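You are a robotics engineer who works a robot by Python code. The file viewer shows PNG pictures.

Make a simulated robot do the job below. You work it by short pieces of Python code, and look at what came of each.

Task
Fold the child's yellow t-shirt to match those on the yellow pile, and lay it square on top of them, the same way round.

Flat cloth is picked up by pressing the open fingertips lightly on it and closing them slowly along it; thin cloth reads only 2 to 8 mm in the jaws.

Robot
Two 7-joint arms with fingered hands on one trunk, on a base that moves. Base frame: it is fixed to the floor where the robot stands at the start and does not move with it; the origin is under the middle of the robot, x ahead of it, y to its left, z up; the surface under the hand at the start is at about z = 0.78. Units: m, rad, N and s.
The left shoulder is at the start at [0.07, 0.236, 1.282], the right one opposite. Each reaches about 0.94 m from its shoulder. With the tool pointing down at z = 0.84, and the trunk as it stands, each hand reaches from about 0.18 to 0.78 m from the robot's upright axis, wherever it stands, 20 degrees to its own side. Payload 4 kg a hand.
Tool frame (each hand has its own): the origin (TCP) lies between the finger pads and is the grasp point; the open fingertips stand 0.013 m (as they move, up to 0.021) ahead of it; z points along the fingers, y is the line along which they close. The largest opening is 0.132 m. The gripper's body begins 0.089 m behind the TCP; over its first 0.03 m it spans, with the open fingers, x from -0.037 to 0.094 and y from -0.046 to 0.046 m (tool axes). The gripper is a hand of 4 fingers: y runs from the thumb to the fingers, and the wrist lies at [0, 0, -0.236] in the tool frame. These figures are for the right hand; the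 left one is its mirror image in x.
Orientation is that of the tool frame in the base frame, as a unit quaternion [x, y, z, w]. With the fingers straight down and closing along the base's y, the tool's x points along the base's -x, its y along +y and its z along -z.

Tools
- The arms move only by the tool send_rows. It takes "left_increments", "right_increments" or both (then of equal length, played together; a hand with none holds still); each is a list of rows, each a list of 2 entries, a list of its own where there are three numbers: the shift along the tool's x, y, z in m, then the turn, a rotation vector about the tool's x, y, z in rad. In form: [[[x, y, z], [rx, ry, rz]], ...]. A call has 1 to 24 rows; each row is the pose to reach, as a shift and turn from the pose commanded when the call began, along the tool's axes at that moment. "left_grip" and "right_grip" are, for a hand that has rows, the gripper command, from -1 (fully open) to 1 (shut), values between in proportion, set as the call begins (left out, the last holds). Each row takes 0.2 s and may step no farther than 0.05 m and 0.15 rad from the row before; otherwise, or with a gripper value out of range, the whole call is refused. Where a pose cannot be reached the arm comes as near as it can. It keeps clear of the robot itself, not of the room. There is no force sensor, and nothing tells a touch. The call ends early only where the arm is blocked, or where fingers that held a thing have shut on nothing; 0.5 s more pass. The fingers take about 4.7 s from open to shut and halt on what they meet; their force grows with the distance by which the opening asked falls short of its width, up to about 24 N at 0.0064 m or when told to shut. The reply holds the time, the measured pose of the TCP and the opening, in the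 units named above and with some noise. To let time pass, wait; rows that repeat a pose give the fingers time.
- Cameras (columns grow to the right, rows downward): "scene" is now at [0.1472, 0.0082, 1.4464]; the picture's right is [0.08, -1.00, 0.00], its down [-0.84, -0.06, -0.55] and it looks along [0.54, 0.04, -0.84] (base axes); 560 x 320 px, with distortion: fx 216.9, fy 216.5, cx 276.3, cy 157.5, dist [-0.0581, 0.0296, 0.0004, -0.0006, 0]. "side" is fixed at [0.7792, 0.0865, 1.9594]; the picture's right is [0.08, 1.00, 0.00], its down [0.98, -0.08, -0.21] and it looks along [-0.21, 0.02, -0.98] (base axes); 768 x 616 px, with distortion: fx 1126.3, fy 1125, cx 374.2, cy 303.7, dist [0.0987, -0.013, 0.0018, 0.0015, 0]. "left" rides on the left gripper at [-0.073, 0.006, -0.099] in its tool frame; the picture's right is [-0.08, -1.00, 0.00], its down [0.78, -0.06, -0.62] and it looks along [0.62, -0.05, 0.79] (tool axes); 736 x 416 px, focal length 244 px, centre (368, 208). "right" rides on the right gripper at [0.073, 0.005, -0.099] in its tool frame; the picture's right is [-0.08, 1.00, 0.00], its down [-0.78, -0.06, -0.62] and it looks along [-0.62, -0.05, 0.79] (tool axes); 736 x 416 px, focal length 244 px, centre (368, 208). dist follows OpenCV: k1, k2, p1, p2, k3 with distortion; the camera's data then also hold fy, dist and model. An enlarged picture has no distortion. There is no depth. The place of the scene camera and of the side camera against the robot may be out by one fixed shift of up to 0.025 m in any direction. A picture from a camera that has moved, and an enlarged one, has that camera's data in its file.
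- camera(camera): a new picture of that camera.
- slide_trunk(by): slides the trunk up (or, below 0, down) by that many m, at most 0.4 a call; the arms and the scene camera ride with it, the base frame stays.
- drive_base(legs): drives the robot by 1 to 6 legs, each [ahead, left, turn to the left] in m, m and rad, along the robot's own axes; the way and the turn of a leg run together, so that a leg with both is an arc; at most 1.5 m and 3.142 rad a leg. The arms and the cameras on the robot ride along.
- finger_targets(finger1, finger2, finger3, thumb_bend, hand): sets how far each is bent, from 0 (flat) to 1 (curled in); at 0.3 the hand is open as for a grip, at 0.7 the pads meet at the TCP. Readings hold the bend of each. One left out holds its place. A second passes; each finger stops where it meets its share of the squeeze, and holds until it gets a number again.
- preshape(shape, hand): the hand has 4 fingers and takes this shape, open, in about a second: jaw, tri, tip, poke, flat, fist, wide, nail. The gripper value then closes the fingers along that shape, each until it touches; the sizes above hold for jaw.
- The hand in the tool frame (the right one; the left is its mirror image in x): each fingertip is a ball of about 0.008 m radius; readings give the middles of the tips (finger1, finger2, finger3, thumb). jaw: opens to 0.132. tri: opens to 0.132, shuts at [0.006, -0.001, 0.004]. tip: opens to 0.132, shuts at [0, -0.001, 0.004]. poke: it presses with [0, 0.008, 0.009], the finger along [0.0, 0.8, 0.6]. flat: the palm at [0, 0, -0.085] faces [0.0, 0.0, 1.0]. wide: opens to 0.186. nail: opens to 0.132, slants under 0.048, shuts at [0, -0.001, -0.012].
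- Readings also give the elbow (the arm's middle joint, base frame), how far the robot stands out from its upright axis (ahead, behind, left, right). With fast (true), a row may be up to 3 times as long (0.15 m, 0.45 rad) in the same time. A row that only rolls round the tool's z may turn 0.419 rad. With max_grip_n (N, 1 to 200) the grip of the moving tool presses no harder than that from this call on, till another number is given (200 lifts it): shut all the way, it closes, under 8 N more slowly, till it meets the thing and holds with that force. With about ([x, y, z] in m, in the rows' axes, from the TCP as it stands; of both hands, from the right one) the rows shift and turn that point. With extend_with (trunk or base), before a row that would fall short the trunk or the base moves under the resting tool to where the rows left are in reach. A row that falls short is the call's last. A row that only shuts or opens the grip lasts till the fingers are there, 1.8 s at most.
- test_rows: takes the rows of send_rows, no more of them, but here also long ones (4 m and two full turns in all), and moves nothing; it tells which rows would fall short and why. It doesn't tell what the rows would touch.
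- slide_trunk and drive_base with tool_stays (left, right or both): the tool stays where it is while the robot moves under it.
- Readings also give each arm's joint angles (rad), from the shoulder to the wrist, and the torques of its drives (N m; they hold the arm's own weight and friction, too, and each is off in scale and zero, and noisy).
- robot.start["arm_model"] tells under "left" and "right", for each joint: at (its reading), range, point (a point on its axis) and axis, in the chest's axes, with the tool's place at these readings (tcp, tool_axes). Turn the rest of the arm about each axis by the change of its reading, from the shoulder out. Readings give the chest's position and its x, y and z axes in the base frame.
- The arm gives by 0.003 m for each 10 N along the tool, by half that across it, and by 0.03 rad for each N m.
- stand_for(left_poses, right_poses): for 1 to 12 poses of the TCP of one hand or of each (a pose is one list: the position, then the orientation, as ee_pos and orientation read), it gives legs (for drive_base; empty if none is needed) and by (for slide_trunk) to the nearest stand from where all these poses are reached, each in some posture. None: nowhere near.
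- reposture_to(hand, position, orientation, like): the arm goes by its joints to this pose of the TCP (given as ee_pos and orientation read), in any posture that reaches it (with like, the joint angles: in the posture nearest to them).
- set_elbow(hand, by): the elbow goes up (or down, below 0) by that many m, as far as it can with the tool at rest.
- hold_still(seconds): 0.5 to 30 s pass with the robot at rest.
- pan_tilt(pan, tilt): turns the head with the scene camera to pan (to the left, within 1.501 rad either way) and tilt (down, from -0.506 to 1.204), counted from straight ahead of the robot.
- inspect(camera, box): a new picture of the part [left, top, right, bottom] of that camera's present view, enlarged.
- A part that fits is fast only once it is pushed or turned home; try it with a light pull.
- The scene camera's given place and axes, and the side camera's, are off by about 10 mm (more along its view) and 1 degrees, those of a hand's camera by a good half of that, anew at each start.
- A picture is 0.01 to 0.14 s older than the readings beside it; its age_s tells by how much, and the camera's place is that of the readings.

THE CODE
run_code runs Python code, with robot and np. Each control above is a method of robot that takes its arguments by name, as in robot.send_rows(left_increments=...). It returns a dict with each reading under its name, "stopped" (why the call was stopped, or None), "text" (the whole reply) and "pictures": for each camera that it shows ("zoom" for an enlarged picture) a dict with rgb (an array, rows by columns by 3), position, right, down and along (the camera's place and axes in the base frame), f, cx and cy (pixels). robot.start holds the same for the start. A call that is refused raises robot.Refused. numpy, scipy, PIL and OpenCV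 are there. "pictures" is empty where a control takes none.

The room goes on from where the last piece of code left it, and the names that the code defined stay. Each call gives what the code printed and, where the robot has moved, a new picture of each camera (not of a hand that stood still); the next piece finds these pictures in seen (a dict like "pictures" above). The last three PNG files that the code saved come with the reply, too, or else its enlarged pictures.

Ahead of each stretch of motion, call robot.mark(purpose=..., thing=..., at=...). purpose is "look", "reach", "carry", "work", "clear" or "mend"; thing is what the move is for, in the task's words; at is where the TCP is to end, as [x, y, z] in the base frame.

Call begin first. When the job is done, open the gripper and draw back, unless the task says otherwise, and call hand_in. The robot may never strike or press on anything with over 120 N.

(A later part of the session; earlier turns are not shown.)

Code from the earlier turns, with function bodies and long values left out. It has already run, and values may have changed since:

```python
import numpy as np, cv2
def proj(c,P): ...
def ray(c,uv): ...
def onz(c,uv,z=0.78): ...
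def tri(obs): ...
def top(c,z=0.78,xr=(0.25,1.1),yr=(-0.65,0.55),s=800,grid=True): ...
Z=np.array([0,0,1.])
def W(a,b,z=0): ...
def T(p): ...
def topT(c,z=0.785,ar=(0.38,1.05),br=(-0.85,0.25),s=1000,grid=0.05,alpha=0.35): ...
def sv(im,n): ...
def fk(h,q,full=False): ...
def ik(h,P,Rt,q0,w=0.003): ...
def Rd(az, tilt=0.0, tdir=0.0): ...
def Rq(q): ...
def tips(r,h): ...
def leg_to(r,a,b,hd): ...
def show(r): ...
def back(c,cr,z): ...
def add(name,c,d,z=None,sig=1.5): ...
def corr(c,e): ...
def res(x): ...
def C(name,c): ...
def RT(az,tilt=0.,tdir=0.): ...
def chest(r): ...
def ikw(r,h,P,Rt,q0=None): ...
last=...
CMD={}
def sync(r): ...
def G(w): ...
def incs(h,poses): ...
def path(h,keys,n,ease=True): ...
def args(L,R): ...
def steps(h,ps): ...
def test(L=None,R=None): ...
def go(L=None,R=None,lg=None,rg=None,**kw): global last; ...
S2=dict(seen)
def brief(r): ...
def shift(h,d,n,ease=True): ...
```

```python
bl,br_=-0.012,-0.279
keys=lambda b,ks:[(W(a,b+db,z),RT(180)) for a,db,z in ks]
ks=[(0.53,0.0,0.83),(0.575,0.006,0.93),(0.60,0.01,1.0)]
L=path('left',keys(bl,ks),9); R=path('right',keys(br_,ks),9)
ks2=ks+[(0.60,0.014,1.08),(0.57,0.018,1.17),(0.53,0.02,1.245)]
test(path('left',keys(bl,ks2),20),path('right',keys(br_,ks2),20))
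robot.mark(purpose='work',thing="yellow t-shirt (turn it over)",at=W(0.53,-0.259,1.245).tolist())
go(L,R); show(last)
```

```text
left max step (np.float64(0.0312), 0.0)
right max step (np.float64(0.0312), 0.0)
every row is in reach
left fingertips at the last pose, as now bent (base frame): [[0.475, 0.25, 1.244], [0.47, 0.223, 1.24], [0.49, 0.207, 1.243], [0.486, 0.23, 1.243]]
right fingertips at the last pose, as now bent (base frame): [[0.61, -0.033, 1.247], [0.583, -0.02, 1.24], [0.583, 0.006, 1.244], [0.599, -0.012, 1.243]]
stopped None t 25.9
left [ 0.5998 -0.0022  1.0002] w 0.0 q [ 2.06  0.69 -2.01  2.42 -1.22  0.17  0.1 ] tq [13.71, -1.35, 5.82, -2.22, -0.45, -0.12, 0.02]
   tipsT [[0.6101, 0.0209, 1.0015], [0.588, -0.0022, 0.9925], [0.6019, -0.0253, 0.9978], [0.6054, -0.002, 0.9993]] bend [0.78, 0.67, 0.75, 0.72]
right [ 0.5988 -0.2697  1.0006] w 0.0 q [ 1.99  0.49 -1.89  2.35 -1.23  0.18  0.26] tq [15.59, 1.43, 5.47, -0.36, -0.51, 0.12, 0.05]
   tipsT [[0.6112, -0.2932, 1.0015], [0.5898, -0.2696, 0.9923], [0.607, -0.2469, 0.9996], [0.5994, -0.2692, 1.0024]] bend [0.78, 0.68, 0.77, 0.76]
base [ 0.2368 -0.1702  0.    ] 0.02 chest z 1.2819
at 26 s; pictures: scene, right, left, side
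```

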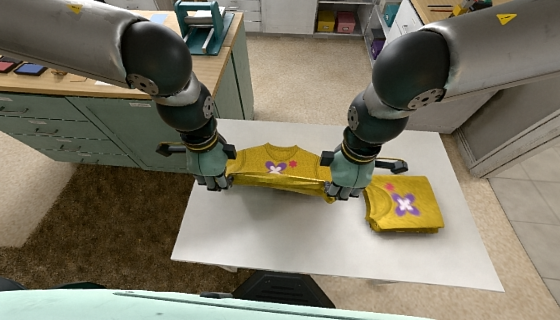

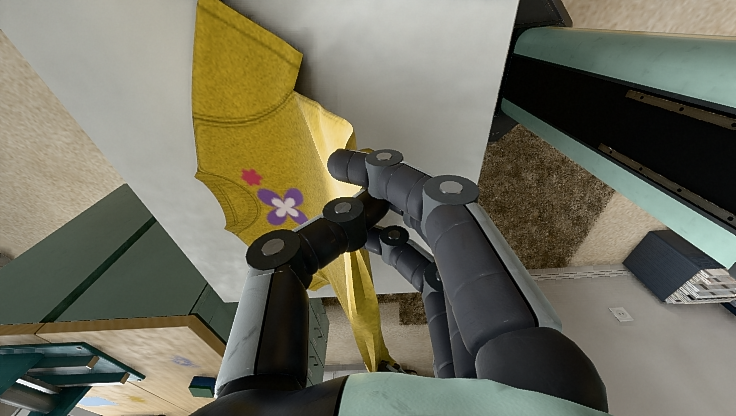

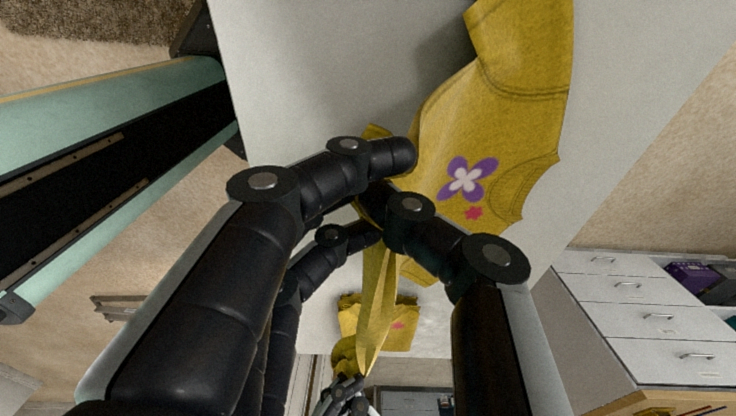

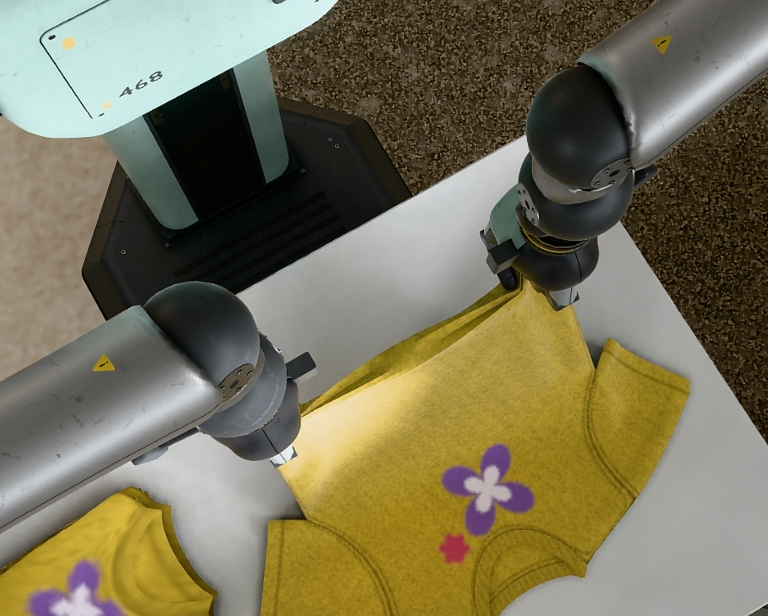

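```python
ks=[(0.595,0.018,1.08),(0.565,0.022,1.17),(0.515,0.022,1.24)]
go(path('left',keys(bl,ks),12),path('right',keys(br_,ks),12)); show(last)
```

```text
stopped None t 29.0
left [0.5148 0.0098 1.2407] w 0.0 q [ 2.76  0.81 -1.75  2.46 -1.33  1.04  0.12] tq [7.67, -4.49, 4.19, -7.59, -0.35, -0.1, 0.01]
   tipsT [[0.5251, 0.0329, 1.2421], [0.5031, 0.0098, 1.2329], [0.5169, -0.0133, 1.2383], [0.5204, 0.01, 1.2398]] bend [0.78, 0.67, 0.75, 0.72]
right [ 0.5135 -0.2572  1.2403] w 0.0 q [ 2.59  0.57 -1.57  2.36 -1.23  0.98  0.41] tq [8.38, 0.07, 3.6, -7.39, -0.49, 0.03, 0.08]
   tipsT [[0.526, -0.2807, 1.2412], [0.5045, -0.2572, 1.232], [0.5216, -0.2344, 1.2394], [0.5141, -0.2567, 1.2421]] bend [0.78, 0.68, 0.77, 0.76]
base [ 0.2367 -0.1702  0.    ] 0.02 chest z 1.2829
at 29 s; pictures: scene, right, left, side
```

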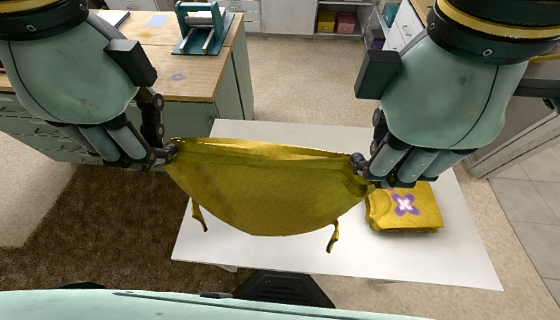

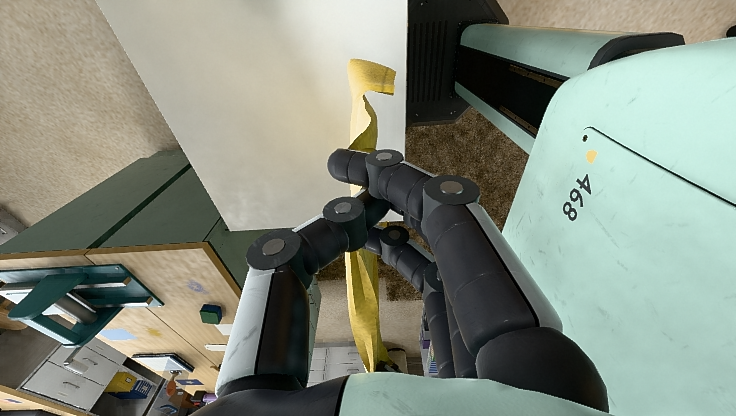

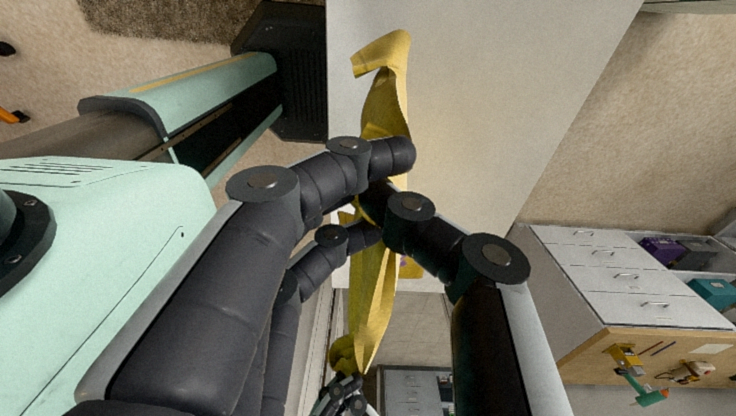

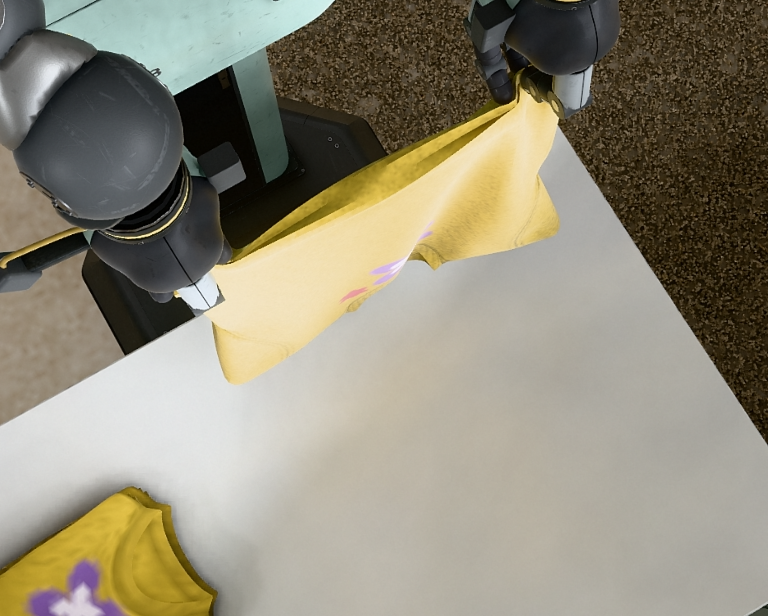

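```python
def lay(b):
    pts=[(0.511,1.238,2),(0.501,1.234,5),(0.489,1.229,9),(0.480,1.223,12),(0.476,1.215,14),(0.478,1.204,15),(0.485,1.191,15),(0.496,1.176,15),(0.511,1.160,14),(0.529,1.142,13),(0.549,1.122,12),(0.571,1.101,11),(0.593,1.080,10),(0.615,1.059,9),(0.635,1.040,8),(0.648,1.028,8)]
    return [(W(a,b+0.022,z),RT(180,t,180)) for a,z,t in pts]
L,R=lay(bl),lay(br_)
r=test(L+[(W(0.75,bl+0.022,0.93),RT(180)),(W(0.895,bl+0.022,0.805),RT(180))],R+[(W(0.75,br_+0.022,0.93),RT(180)),(W(0.895,br_+0.022,0.805),RT(180))])
if 'every row is in reach' in r['text']:
    robot.mark(purpose='work',thing="yellow t-shirt (lay it print down)",at=W(0.895,-0.257,0.805).tolist())
    go(L,R); show(last)
```

```text
left max step (np.float64(0.1914), 0.14)
right max step (np.float64(0.1914), 0.14)
every row is in reach
left fingertips at the last pose, as now bent (base frame): [[0.81, 0.405, 0.806], [0.799, 0.375, 0.798], [0.822, 0.36, 0.803], [0.815, 0.382, 0.804]]
right fingertips at the last pose, as now bent (base frame): [[0.941, 0.12, 0.807], [0.912, 0.133, 0.798], [0.918, 0.16, 0.806], [0.92, 0.136, 0.808]]
stopped None t 35.4
left [0.6484 0.0096 1.0279] w 0.0 q [ 2.18  0.63 -2.15  2.15 -1.17  0.44 -0.13] tq [16.2, -0.88, 6.64, -2.95, -0.45, 0.05, 0.1]
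   tipsT [[0.6587, 0.0328, 1.0278], [0.6357, 0.0096, 1.0218], [0.6507, -0.0137, 1.0263], [0.6538, 0.0098, 1.0262]] bend [0.78, 0.67, 0.75, 0.72]
right [ 0.6475 -0.2573  1.0291] w 0.0 q [ 2.11  0.41 -2.03  2.07 -1.13  0.46  0.05] tq [18.5, 0.73, 5.47, -2.91, -0.5, 0.3, 0.14]
   tipsT [[0.66, -0.2808, 1.0282], [0.6374, -0.2573, 1.0222], [0.6554, -0.2345, 1.027], [0.6484, -0.2568, 1.0308]] bend [0.78, 0.68, 0.77, 0.77]
base [ 0.2368 -0.1702  0.    ] 0.02 chest z 1.2821
at 35 s; pictures: scene, right, left, side
```

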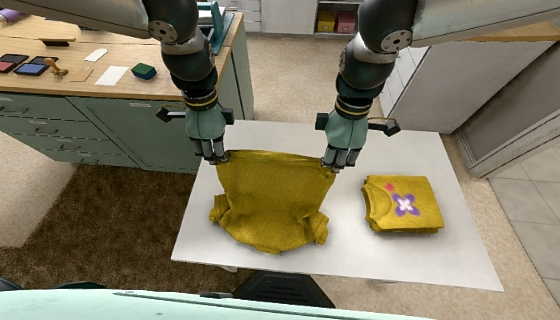

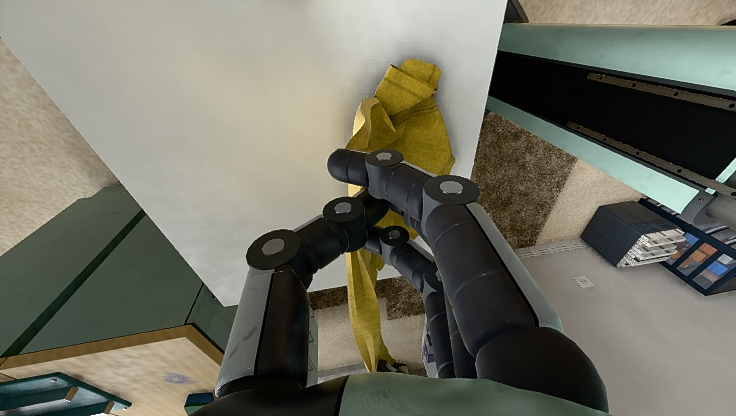

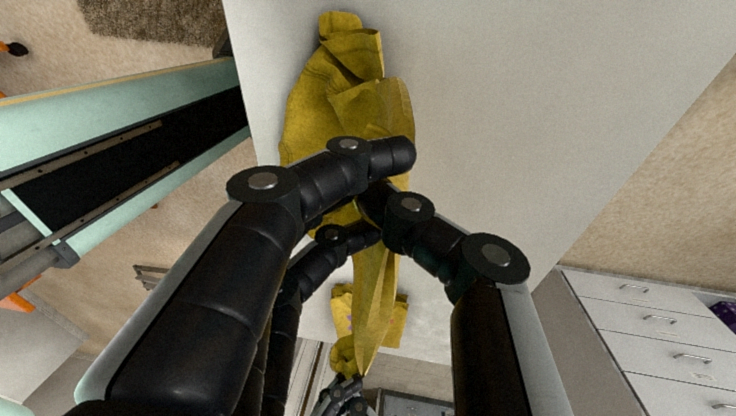

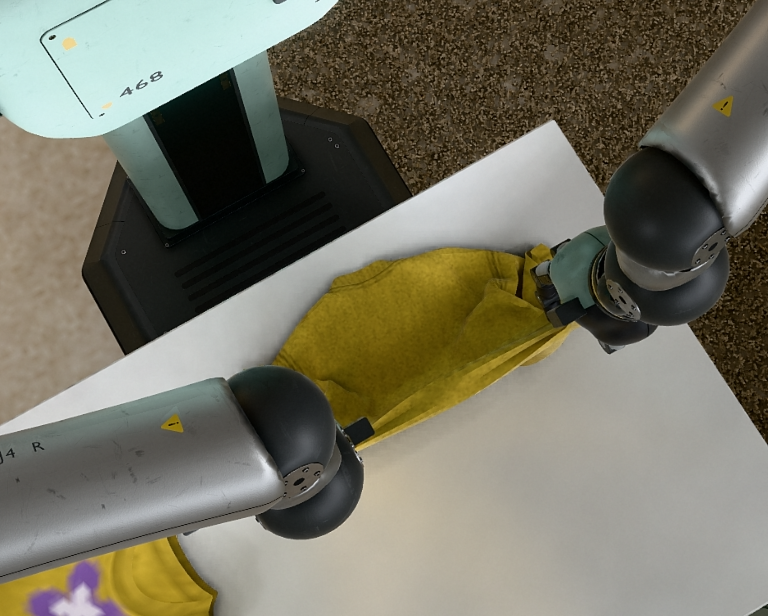

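```python
z_=robot.inspect(camera='scene',box=[190,140,350,270])['pictures']['zoom']; sv(cv2.resize(z_['rgb'],None,fx=2,fy=2,interpolation=cv2.INTER_CUBIC),'a.png')
sv(topT(C('scene',z_),z=0.784,ar=(0.42,0.85),br=(-0.42,0.18),s=1600),'b.png')
z_=robot.inspect(camera='side',box=[250,220,600,460])['pictures']['zoom']; sv(z_['rgb'],'c.png')
```

```text
at 36 s; pictures: a.png, b.png, c.png
```

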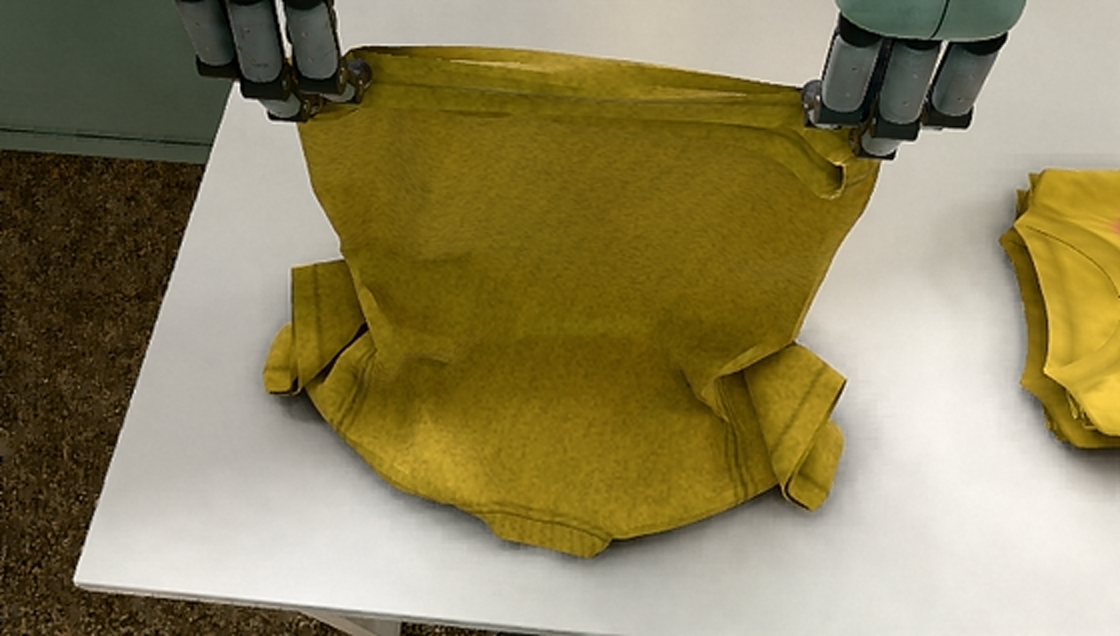

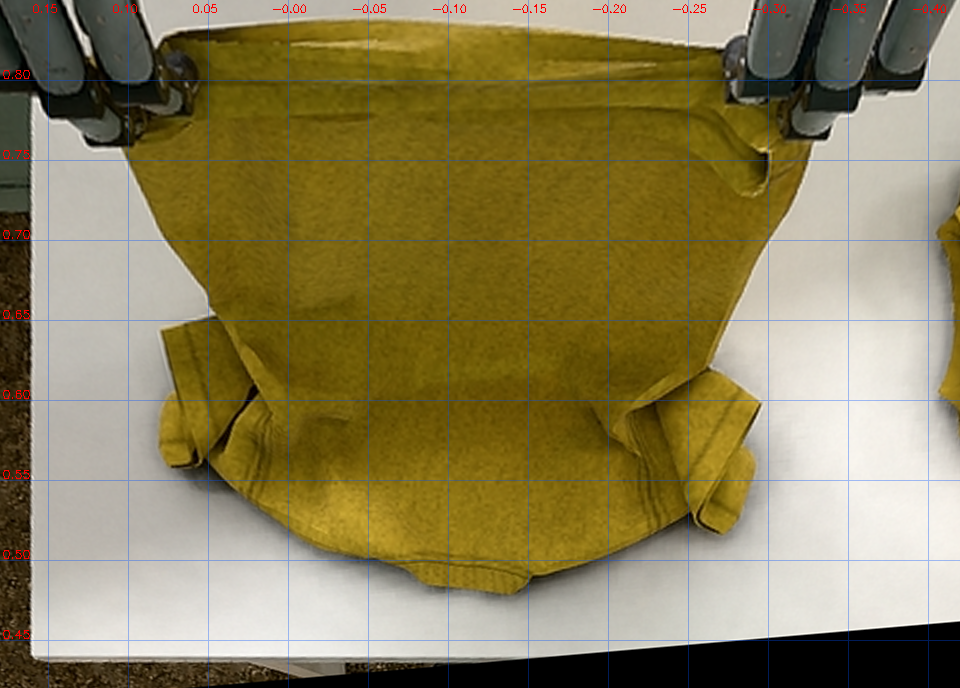

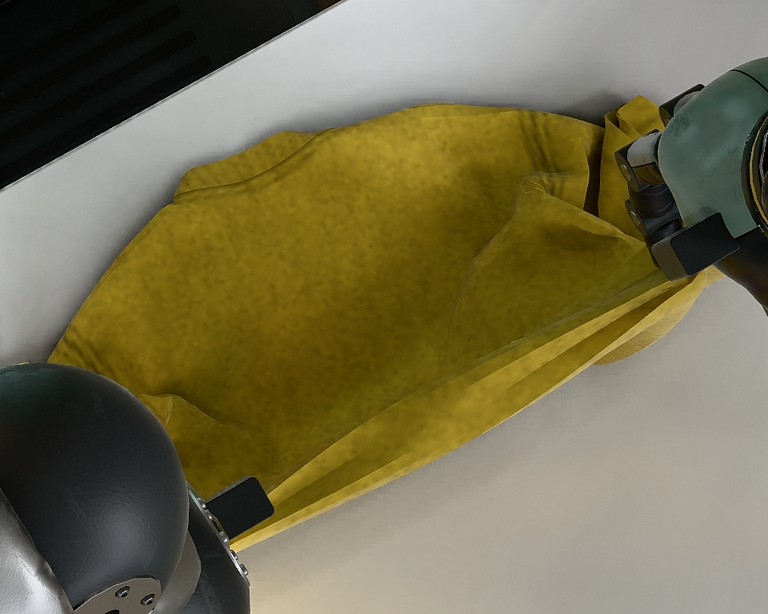

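```python
ks=[(0.73,0.022,0.965),(0.83,0.022,0.875),(0.90,0.022,0.812)]
L=path('left',keys(bl,ks),14); R=path('right',keys(br_,ks),14)
r=test(L,R)
if 'every row is in reach' in r['text']:
    go(L,R); show(last)
    z_=robot.inspect(camera='scene',box=[190,120,370,270])['pictures']['zoom']
    sv(topT(C('scene',z_),z=0.784,ar=(0.42,1.0),br=(-0.45,0.2),s=1500),'b.png')
```

```text
left max step (np.float64(0.033), 0.033)
right max step (np.float64(0.033), 0.033)
every row is in reach
left fingertips at the last pose, as now bent (base frame): [[0.814, 0.407, 0.813], [0.804, 0.377, 0.805], [0.827, 0.363, 0.81], [0.819, 0.384, 0.811]]
right fingertips at the last pose, as now bent (base frame): [[0.945, 0.122, 0.814], [0.916, 0.135, 0.805], [0.922, 0.163, 0.813], [0.925, 0.138, 0.815]]
stopped None t 39.7
left [0.8994 0.0098 0.8116] w 0.0 q [ 1.52  0.19 -2.18  0.87 -1.04  0.34 -0.78] tq [24.3, 0.76, 5.08, -4.23, -0.29, -0.3, 0.02]
   tipsT [[0.9095, 0.0331, 0.813], [0.8877, 0.0098, 0.8038], [0.9021, -0.0135, 0.8103], [0.905, 0.0101, 0.8107]] bend [0.78, 0.67, 0.75, 0.72]
right [ 0.8984 -0.2578  0.8128] w 0.0 q [ 1.52 -0.01 -2.26  0.76 -1.01  0.44 -0.65] tq [26.57, 0.63, 3.15, -4.47, -0.6, -0.18, 0.14]
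   tipsT [[0.9109, -0.2813, 0.8136], [0.8894, -0.2577, 0.8045], [0.9065, -0.235, 0.8119], [0.8978, -0.2578, 0.8142]] bend [0.78, 0.68, 0.77, 0.77]
base [ 0.2368 -0.1702  0.    ] 0.02 chest z 1.2818
at 40 s; pictures: scene, right, left, side, b.png
```

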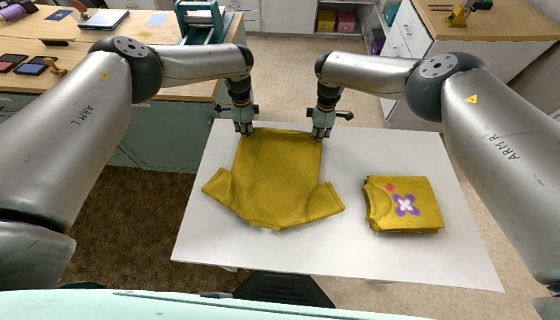

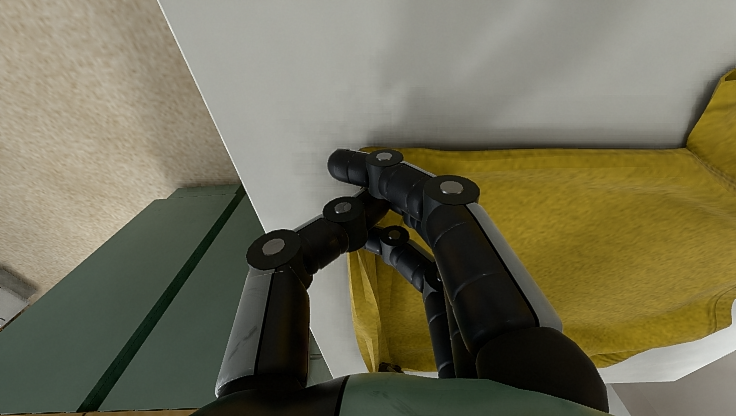

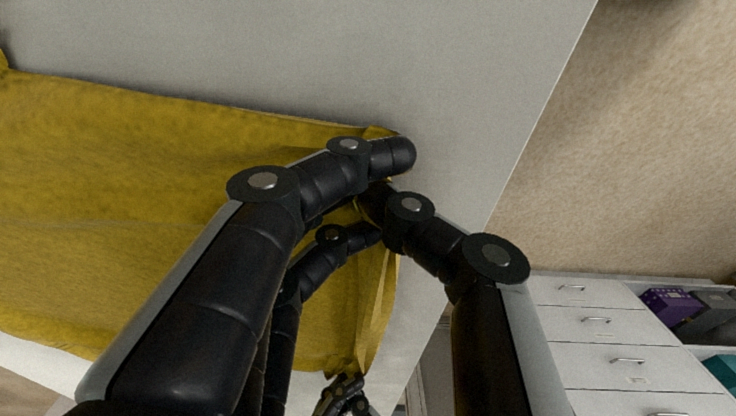

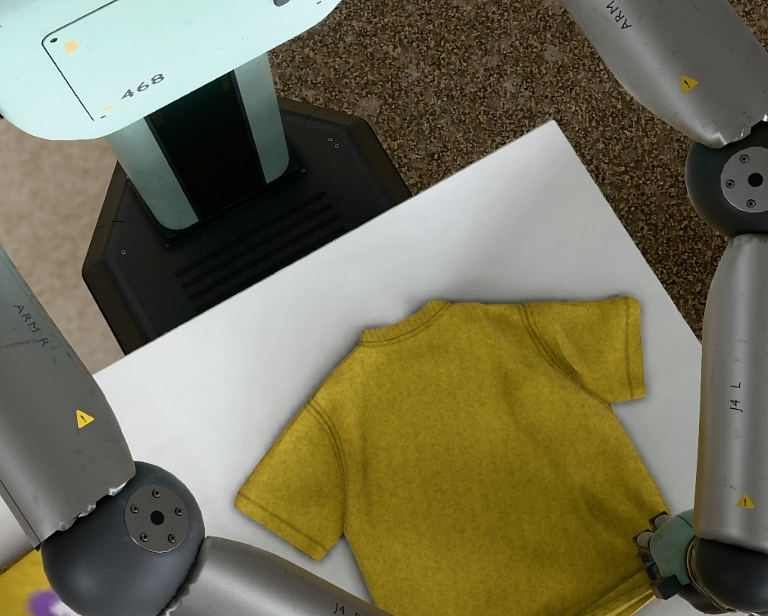

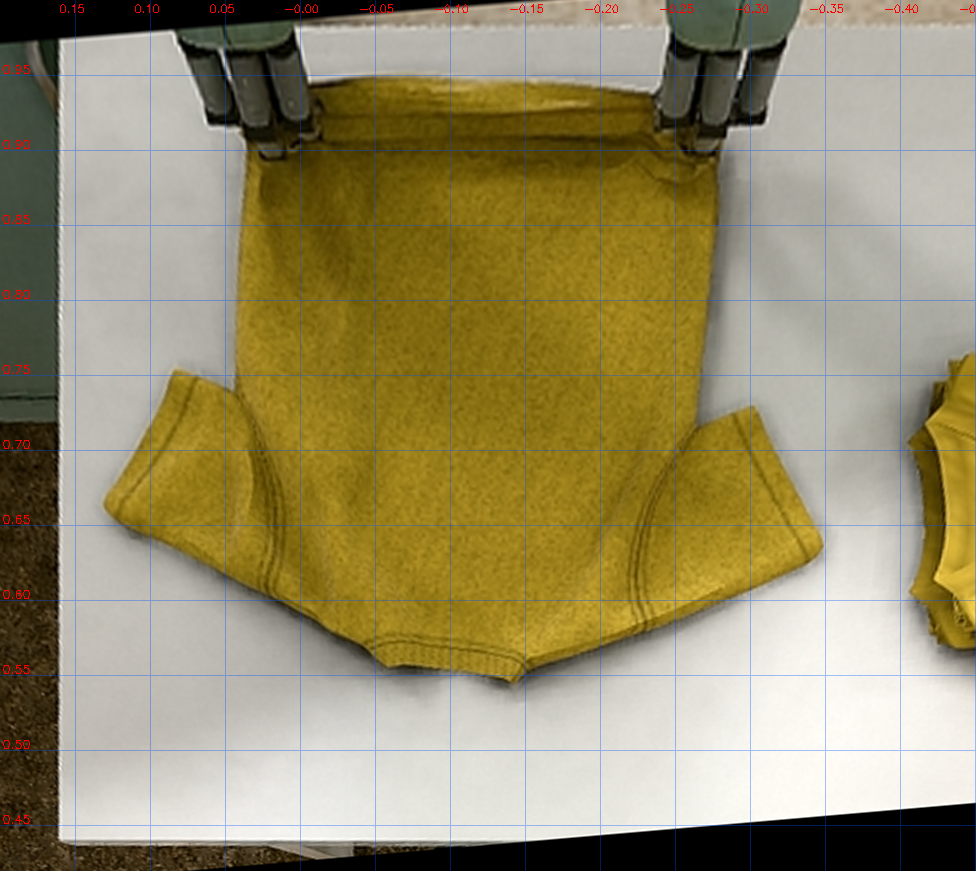

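```python
robot.mark(purpose='clear',thing="yellow t-shirt's hem",at=W(0.90,-0.257,0.83).tolist())
go(shift('left',0.008*Z,6,False),shift('right',0.008*Z,6,False),G(0.04),G(0.04)); brief(last)
robot.mark(purpose='reach',thing="yellow t-shirt's sleeves",at=W(0.67,-0.31,0.80).tolist())
L=path('left',[(W(0.89,0.015,0.865),RT(182)),(W(0.80,0.06,0.90),RT(205)),(W(0.72,0.10,0.88),RT(235))],12)
R=path('right',[(W(0.89,-0.26,0.865),RT(178)),(W(0.79,-0.29,0.90),RT(155)),(W(0.70,-0.32,0.88),RT(125))],12)
r=test(L,R)
go(L,R); show(last)
def look(ar=(0.42,1.02),br=(-0.45,0.2),z=0.784,s=1500,name='a.png'):
    c=C('scene',robot.camera(camera='scene')['pictures']['scene'])
    uv=proj(c,np.array([W(a,b,z) for a in ar for b in br]))
    box=[int(max(0,uv[:,0].min())),int(max(0,uv[:,1].min())),int(min(560,uv[:,0].max())),int(min(320,uv[:,1].max()))]
    z_=C('scene',robot.inspect(camera='scene',box=box)['pictures']['zoom'])
    sv(topT(z_,z=z,ar=ar,br=br,s=s),name); return z_
zz=look()
```

```text
left [0.9004 0.0108 0.8207] w 0.0399 tq [23.59, 0.25, 4.44, -4.0, -0.13, 0.03, 0.04] tips [[-0.0241, 0.0283, 0.0054], [-0.0001, 0.0278, 0.005], [0.0227, 0.028, 0.0043], [0.0003, -0.0287, 0.0033]]
right [ 0.8993 -0.2584  0.821 ] w 0.0399 tq [25.76, 0.4, 3.88, -2.93, -0.21, 0.14, 0.2] tips [[0.0232, 0.027, 0.0047], [-0.0007, 0.0282, 0.0056], [-0.023, 0.0277, 0.005], [-0.0004, -0.0295, 0.004]]
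left max step (np.float64(0.029), 0.122)
right max step (np.float64(0.0303), 0.121)
every row is in reach
left fingertips at the last pose, as now bent (base frame): [[0.586, 0.366, 0.875], [0.609, 0.362, 0.875], [0.631, 0.358, 0.875], [0.619, 0.418, 0.877]]
right fingertips at the last pose, as now bent (base frame): [[0.733, -0.007, 0.876], [0.745, 0.012, 0.876], [0.756, 0.032, 0.876], [0.794, -0.017, 0.877]]
stopped None t 44.9
left [0.7204 0.1002 0.8797] w 0.0403 q [ 1.64  0.86 -1.96  1.88 -1.24 -0.06  0.39] tq [16.47, -0.5, 7.6, -0.47, -0.06, -0.07, -0.05]
   tipsT [[0.6844, 0.0908, 0.8742], [0.7044, 0.0775, 0.8747], [0.7229, 0.0642, 0.8754], [0.7371, 0.1235, 0.8764]] bend [0.58, 0.58, 0.58, 0.58]
right [ 0.6987 -0.3197  0.8803] w 0.0399 q [ 1.65  0.58 -1.96  1.94 -1.22 -0.06  0.72] tq [19.45, 0.86, 6.77, 1.17, -0.14, 0.03, 0.16]
   tipsT [[0.6642, -0.3108, 0.8756], [0.6832, -0.2962, 0.8747], [0.7018, -0.2839, 0.8752], [0.7159, -0.3437, 0.8763]] bend [0.58, 0.58, 0.58, 0.58]
base [ 0.2368 -0.1702  0.    ] 0.02 chest z 1.2831
at 45 s; pictures: scene, right, left, side, a.png
```

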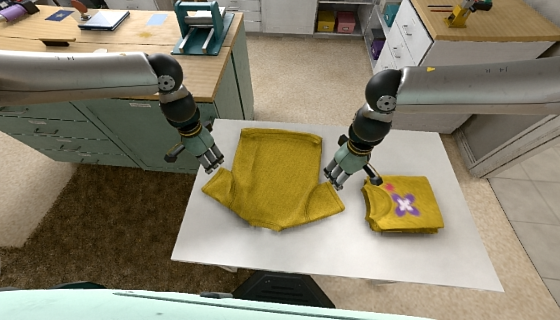

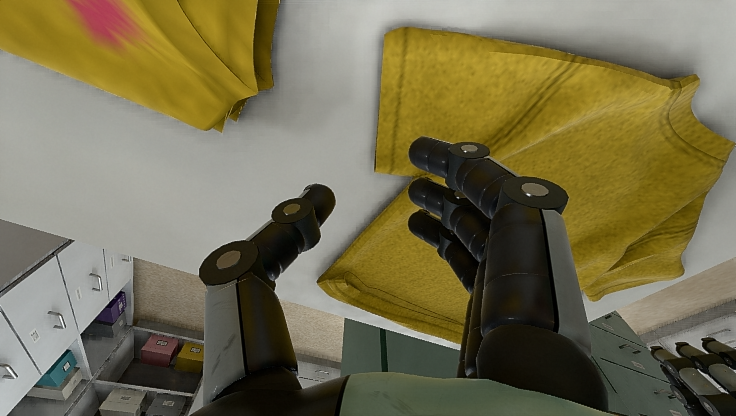

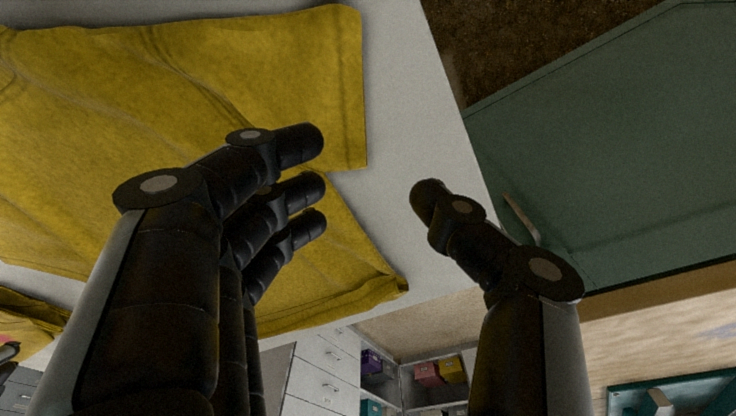

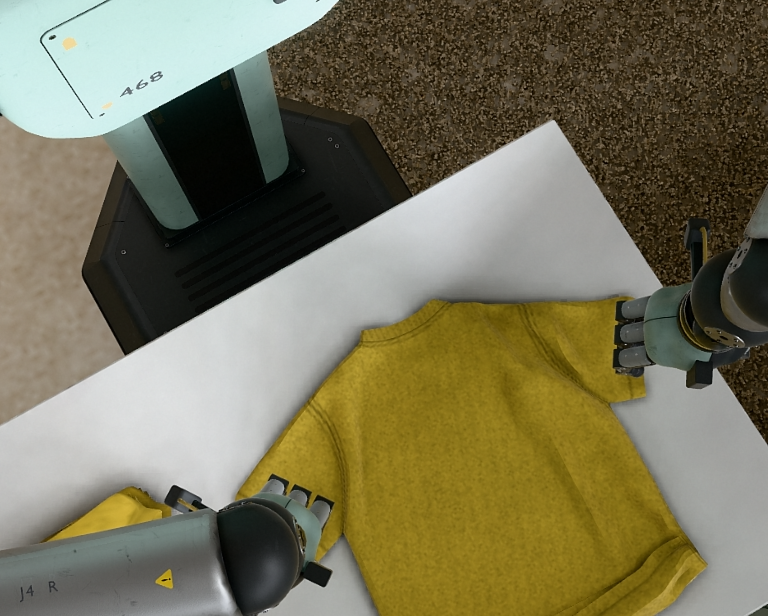

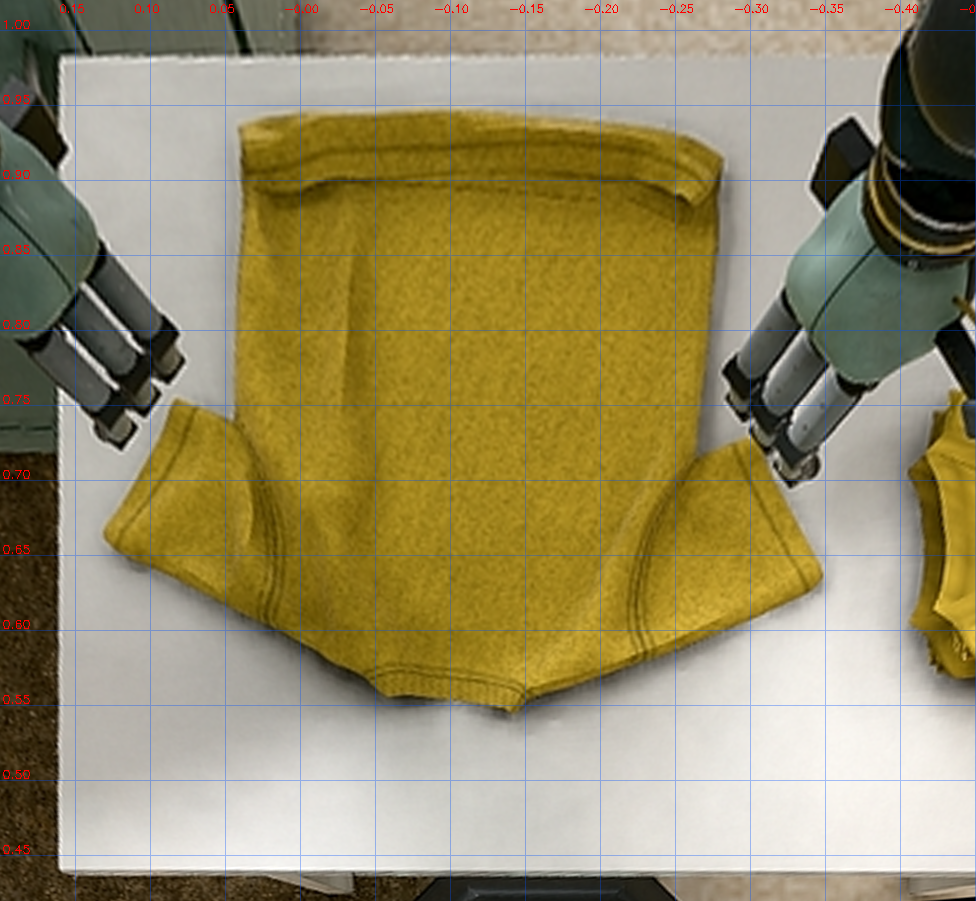

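```python
for h,uvs in [('left',[(360,8),(366,168)]),('right',[(385,33),(375,172)])]:
    print(h,[T(onz(C(h,seen[h]),uv,0.785)).round(3) for uv in uvs])
L=path('left',[(W(0.692,0.089,0.83),RT(241)),(W(0.686,0.086,0.797),RT(242))],7)+[(W(0.686,0.086,0.7935),RT(242))]
R=path('right',[(W(0.668,-0.307,0.83),RT(118)),(W(0.662,-0.305,0.797),RT(117))],7)+[(W(0.662,-0.305,0.793),RT(117))]
robot.mark(purpose='reach',thing="yellow t-shirt's sleeves",at=W(0.662,-0.305,0.795).tolist())
go(L,R,G(0.028),G(0.028)); brief(last)
```

```text
left [array([0.656, 0.131, 0.785]), array([0.751, 0.079, 0.785])]
right [array([ 0.637, -0.346,  0.785]), array([ 0.73 , -0.297,  0.785])]
left [0.6856 0.0862 0.796 ] w 0.0276 tq [14.22, 1.1, 5.99, -0.5, 0.12, -0.11, -0.03] tips [[-0.0233, 0.0205, 0.0051], [-0.0003, 0.0206, 0.0055], [0.0224, 0.0222, 0.0061], [0.0005, -0.0226, 0.0039]]
right [ 0.6605 -0.3047  0.7964] w 0.0269 tq [15.85, 0.31, 4.85, 1.59, 0.01, 0.31, 0.06] tips [[0.0227, 0.0219, 0.0052], [-0.0007, 0.0215, 0.0053], [-0.0234, 0.0213, 0.0045], [-0.0005, -0.0233, 0.0039]]
at 47 s; pictures: scene, right, left, side
```

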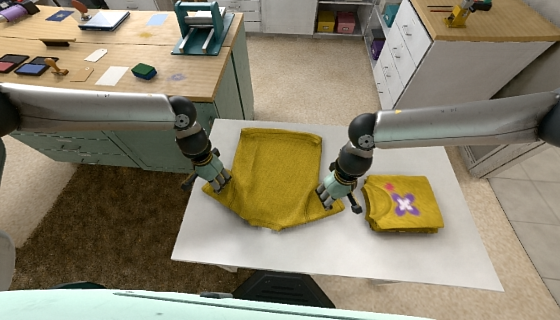

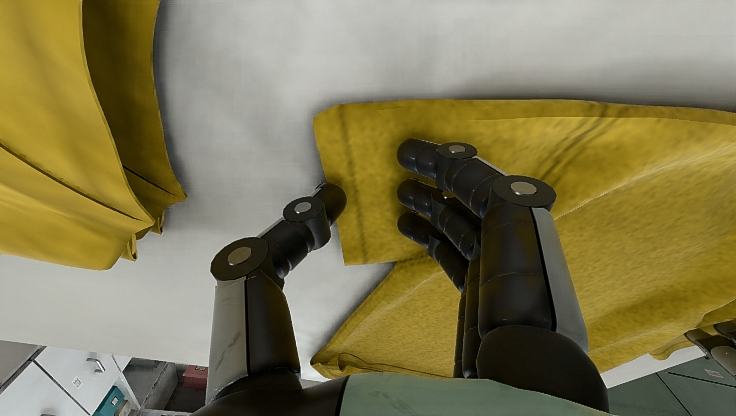

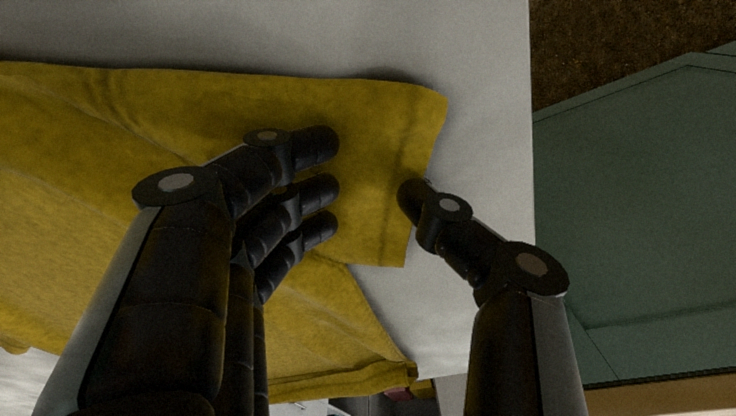

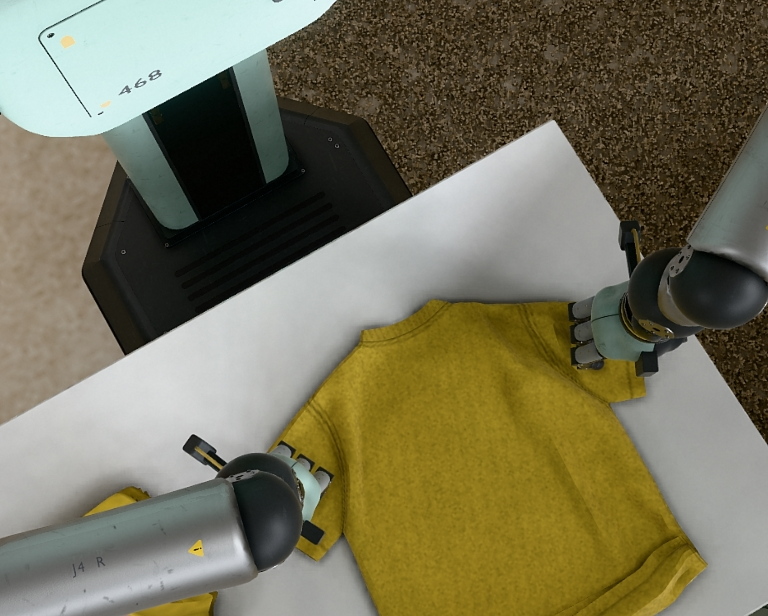

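```python
def ydir(h): return CMD[h][1][:,1]
go(shift('left',0.004*ydir('left')+0.0005*Z,6,False),shift('right',0.004*ydir('right')+0.001*Z,6,False),0.985,0.985); brief(last)
def hz():
    ims=[robot.inspect(camera=h,box=[250,100,490,270])['pictures']['zoom']['rgb'] for h in ['left','right']]
    sv(np.vstack(ims),'hands.png')
hz(); zz=look()
```

```text
left [0.6848 0.0829 0.7967] w 0.0 tq [13.36, 0.45, 5.85, 0.67, 0.34, 0.31, 0.04] tips [[-0.0229, -0.0066, 0.0002], [-0.0003, 0.0119, 0.0057], [0.0227, -0.0062, -0.0002], [0.0, -0.0038, 0.0018]]
right [ 0.6598 -0.3019  0.797 ] w 0.0 tq [15.66, -0.04, 4.85, 2.59, 0.27, 0.49, 0.15] tips [[0.0237, -0.0064, 0.0003], [0.0005, 0.0123, 0.0054], [-0.0224, -0.007, 0.0002], [-0.0001, -0.0043, 0.0014]]
at 51 s; pictures: scene, right, left, side, hands.png, a.png
```

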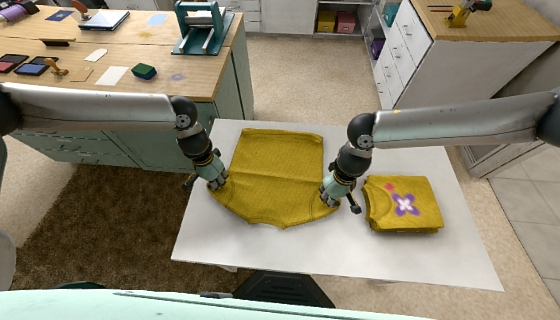

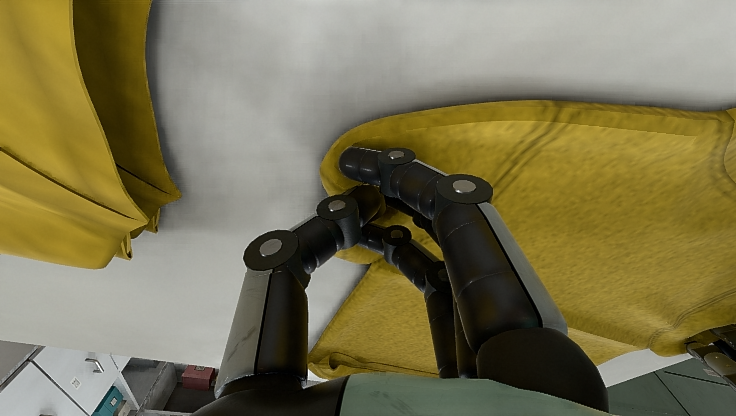

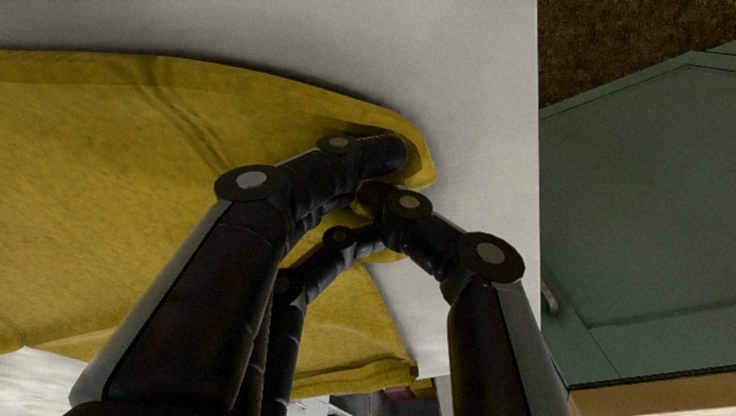

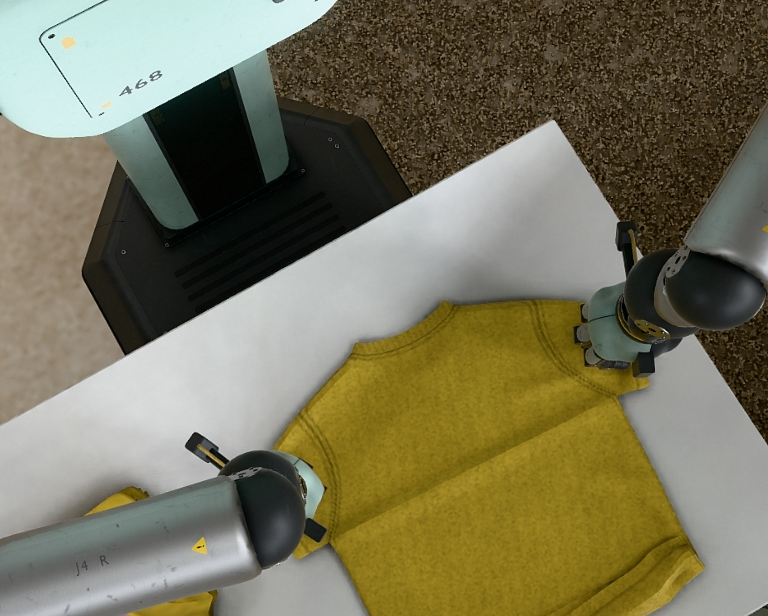

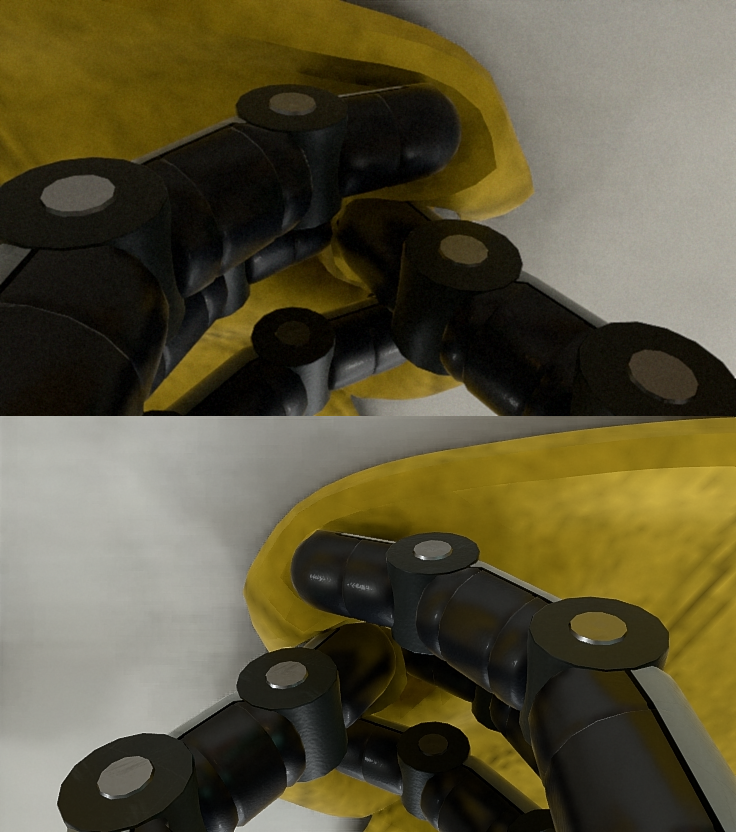

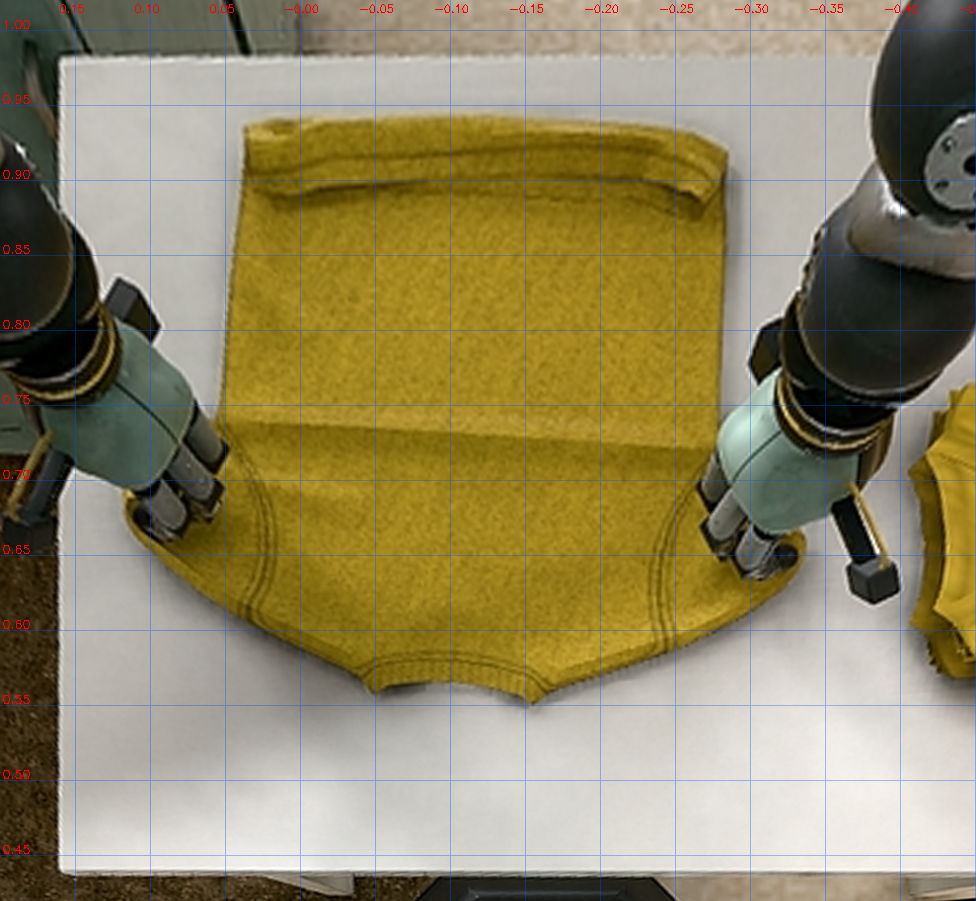

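```python
robot.mark(purpose='work',thing="yellow t-shirt (spread it and slide it nearer)",at=W(0.584,-0.311,0.801).tolist())
L=path('left',[(W(0.678,0.081,0.802),RT(242)),(W(0.587,0.072,0.801),RT(244))],10)
R=path('right',[(W(0.655,-0.302,0.802),RT(117)),(W(0.584,-0.311,0.801),RT(119))],10)
go(L,R); brief(last); zz=look()
```

```text
left [0.5865 0.0719 0.8016] w 0.0 tq [14.22, 1.67, 6.25, 1.87, -0.18, 0.09, 0.01] tips [[-0.0231, -0.0067, -0.0007], [-0.0001, 0.0141, 0.0079], [0.0227, -0.0062, -0.0002], [0.0004, -0.0027, 0.0008]]
right [ 0.5828 -0.311   0.8022] w 0.0 tq [16.52, 0.51, 5.04, 3.46, -0.34, 0.24, 0.2] tips [[0.023, -0.0076, -0.0016], [-0.0002, 0.0141, 0.0081], [-0.0229, -0.0081, -0.0002], [0.0, 0.0004, 0.0]]
at 53 s; pictures: scene, right, left, side, a.png
```

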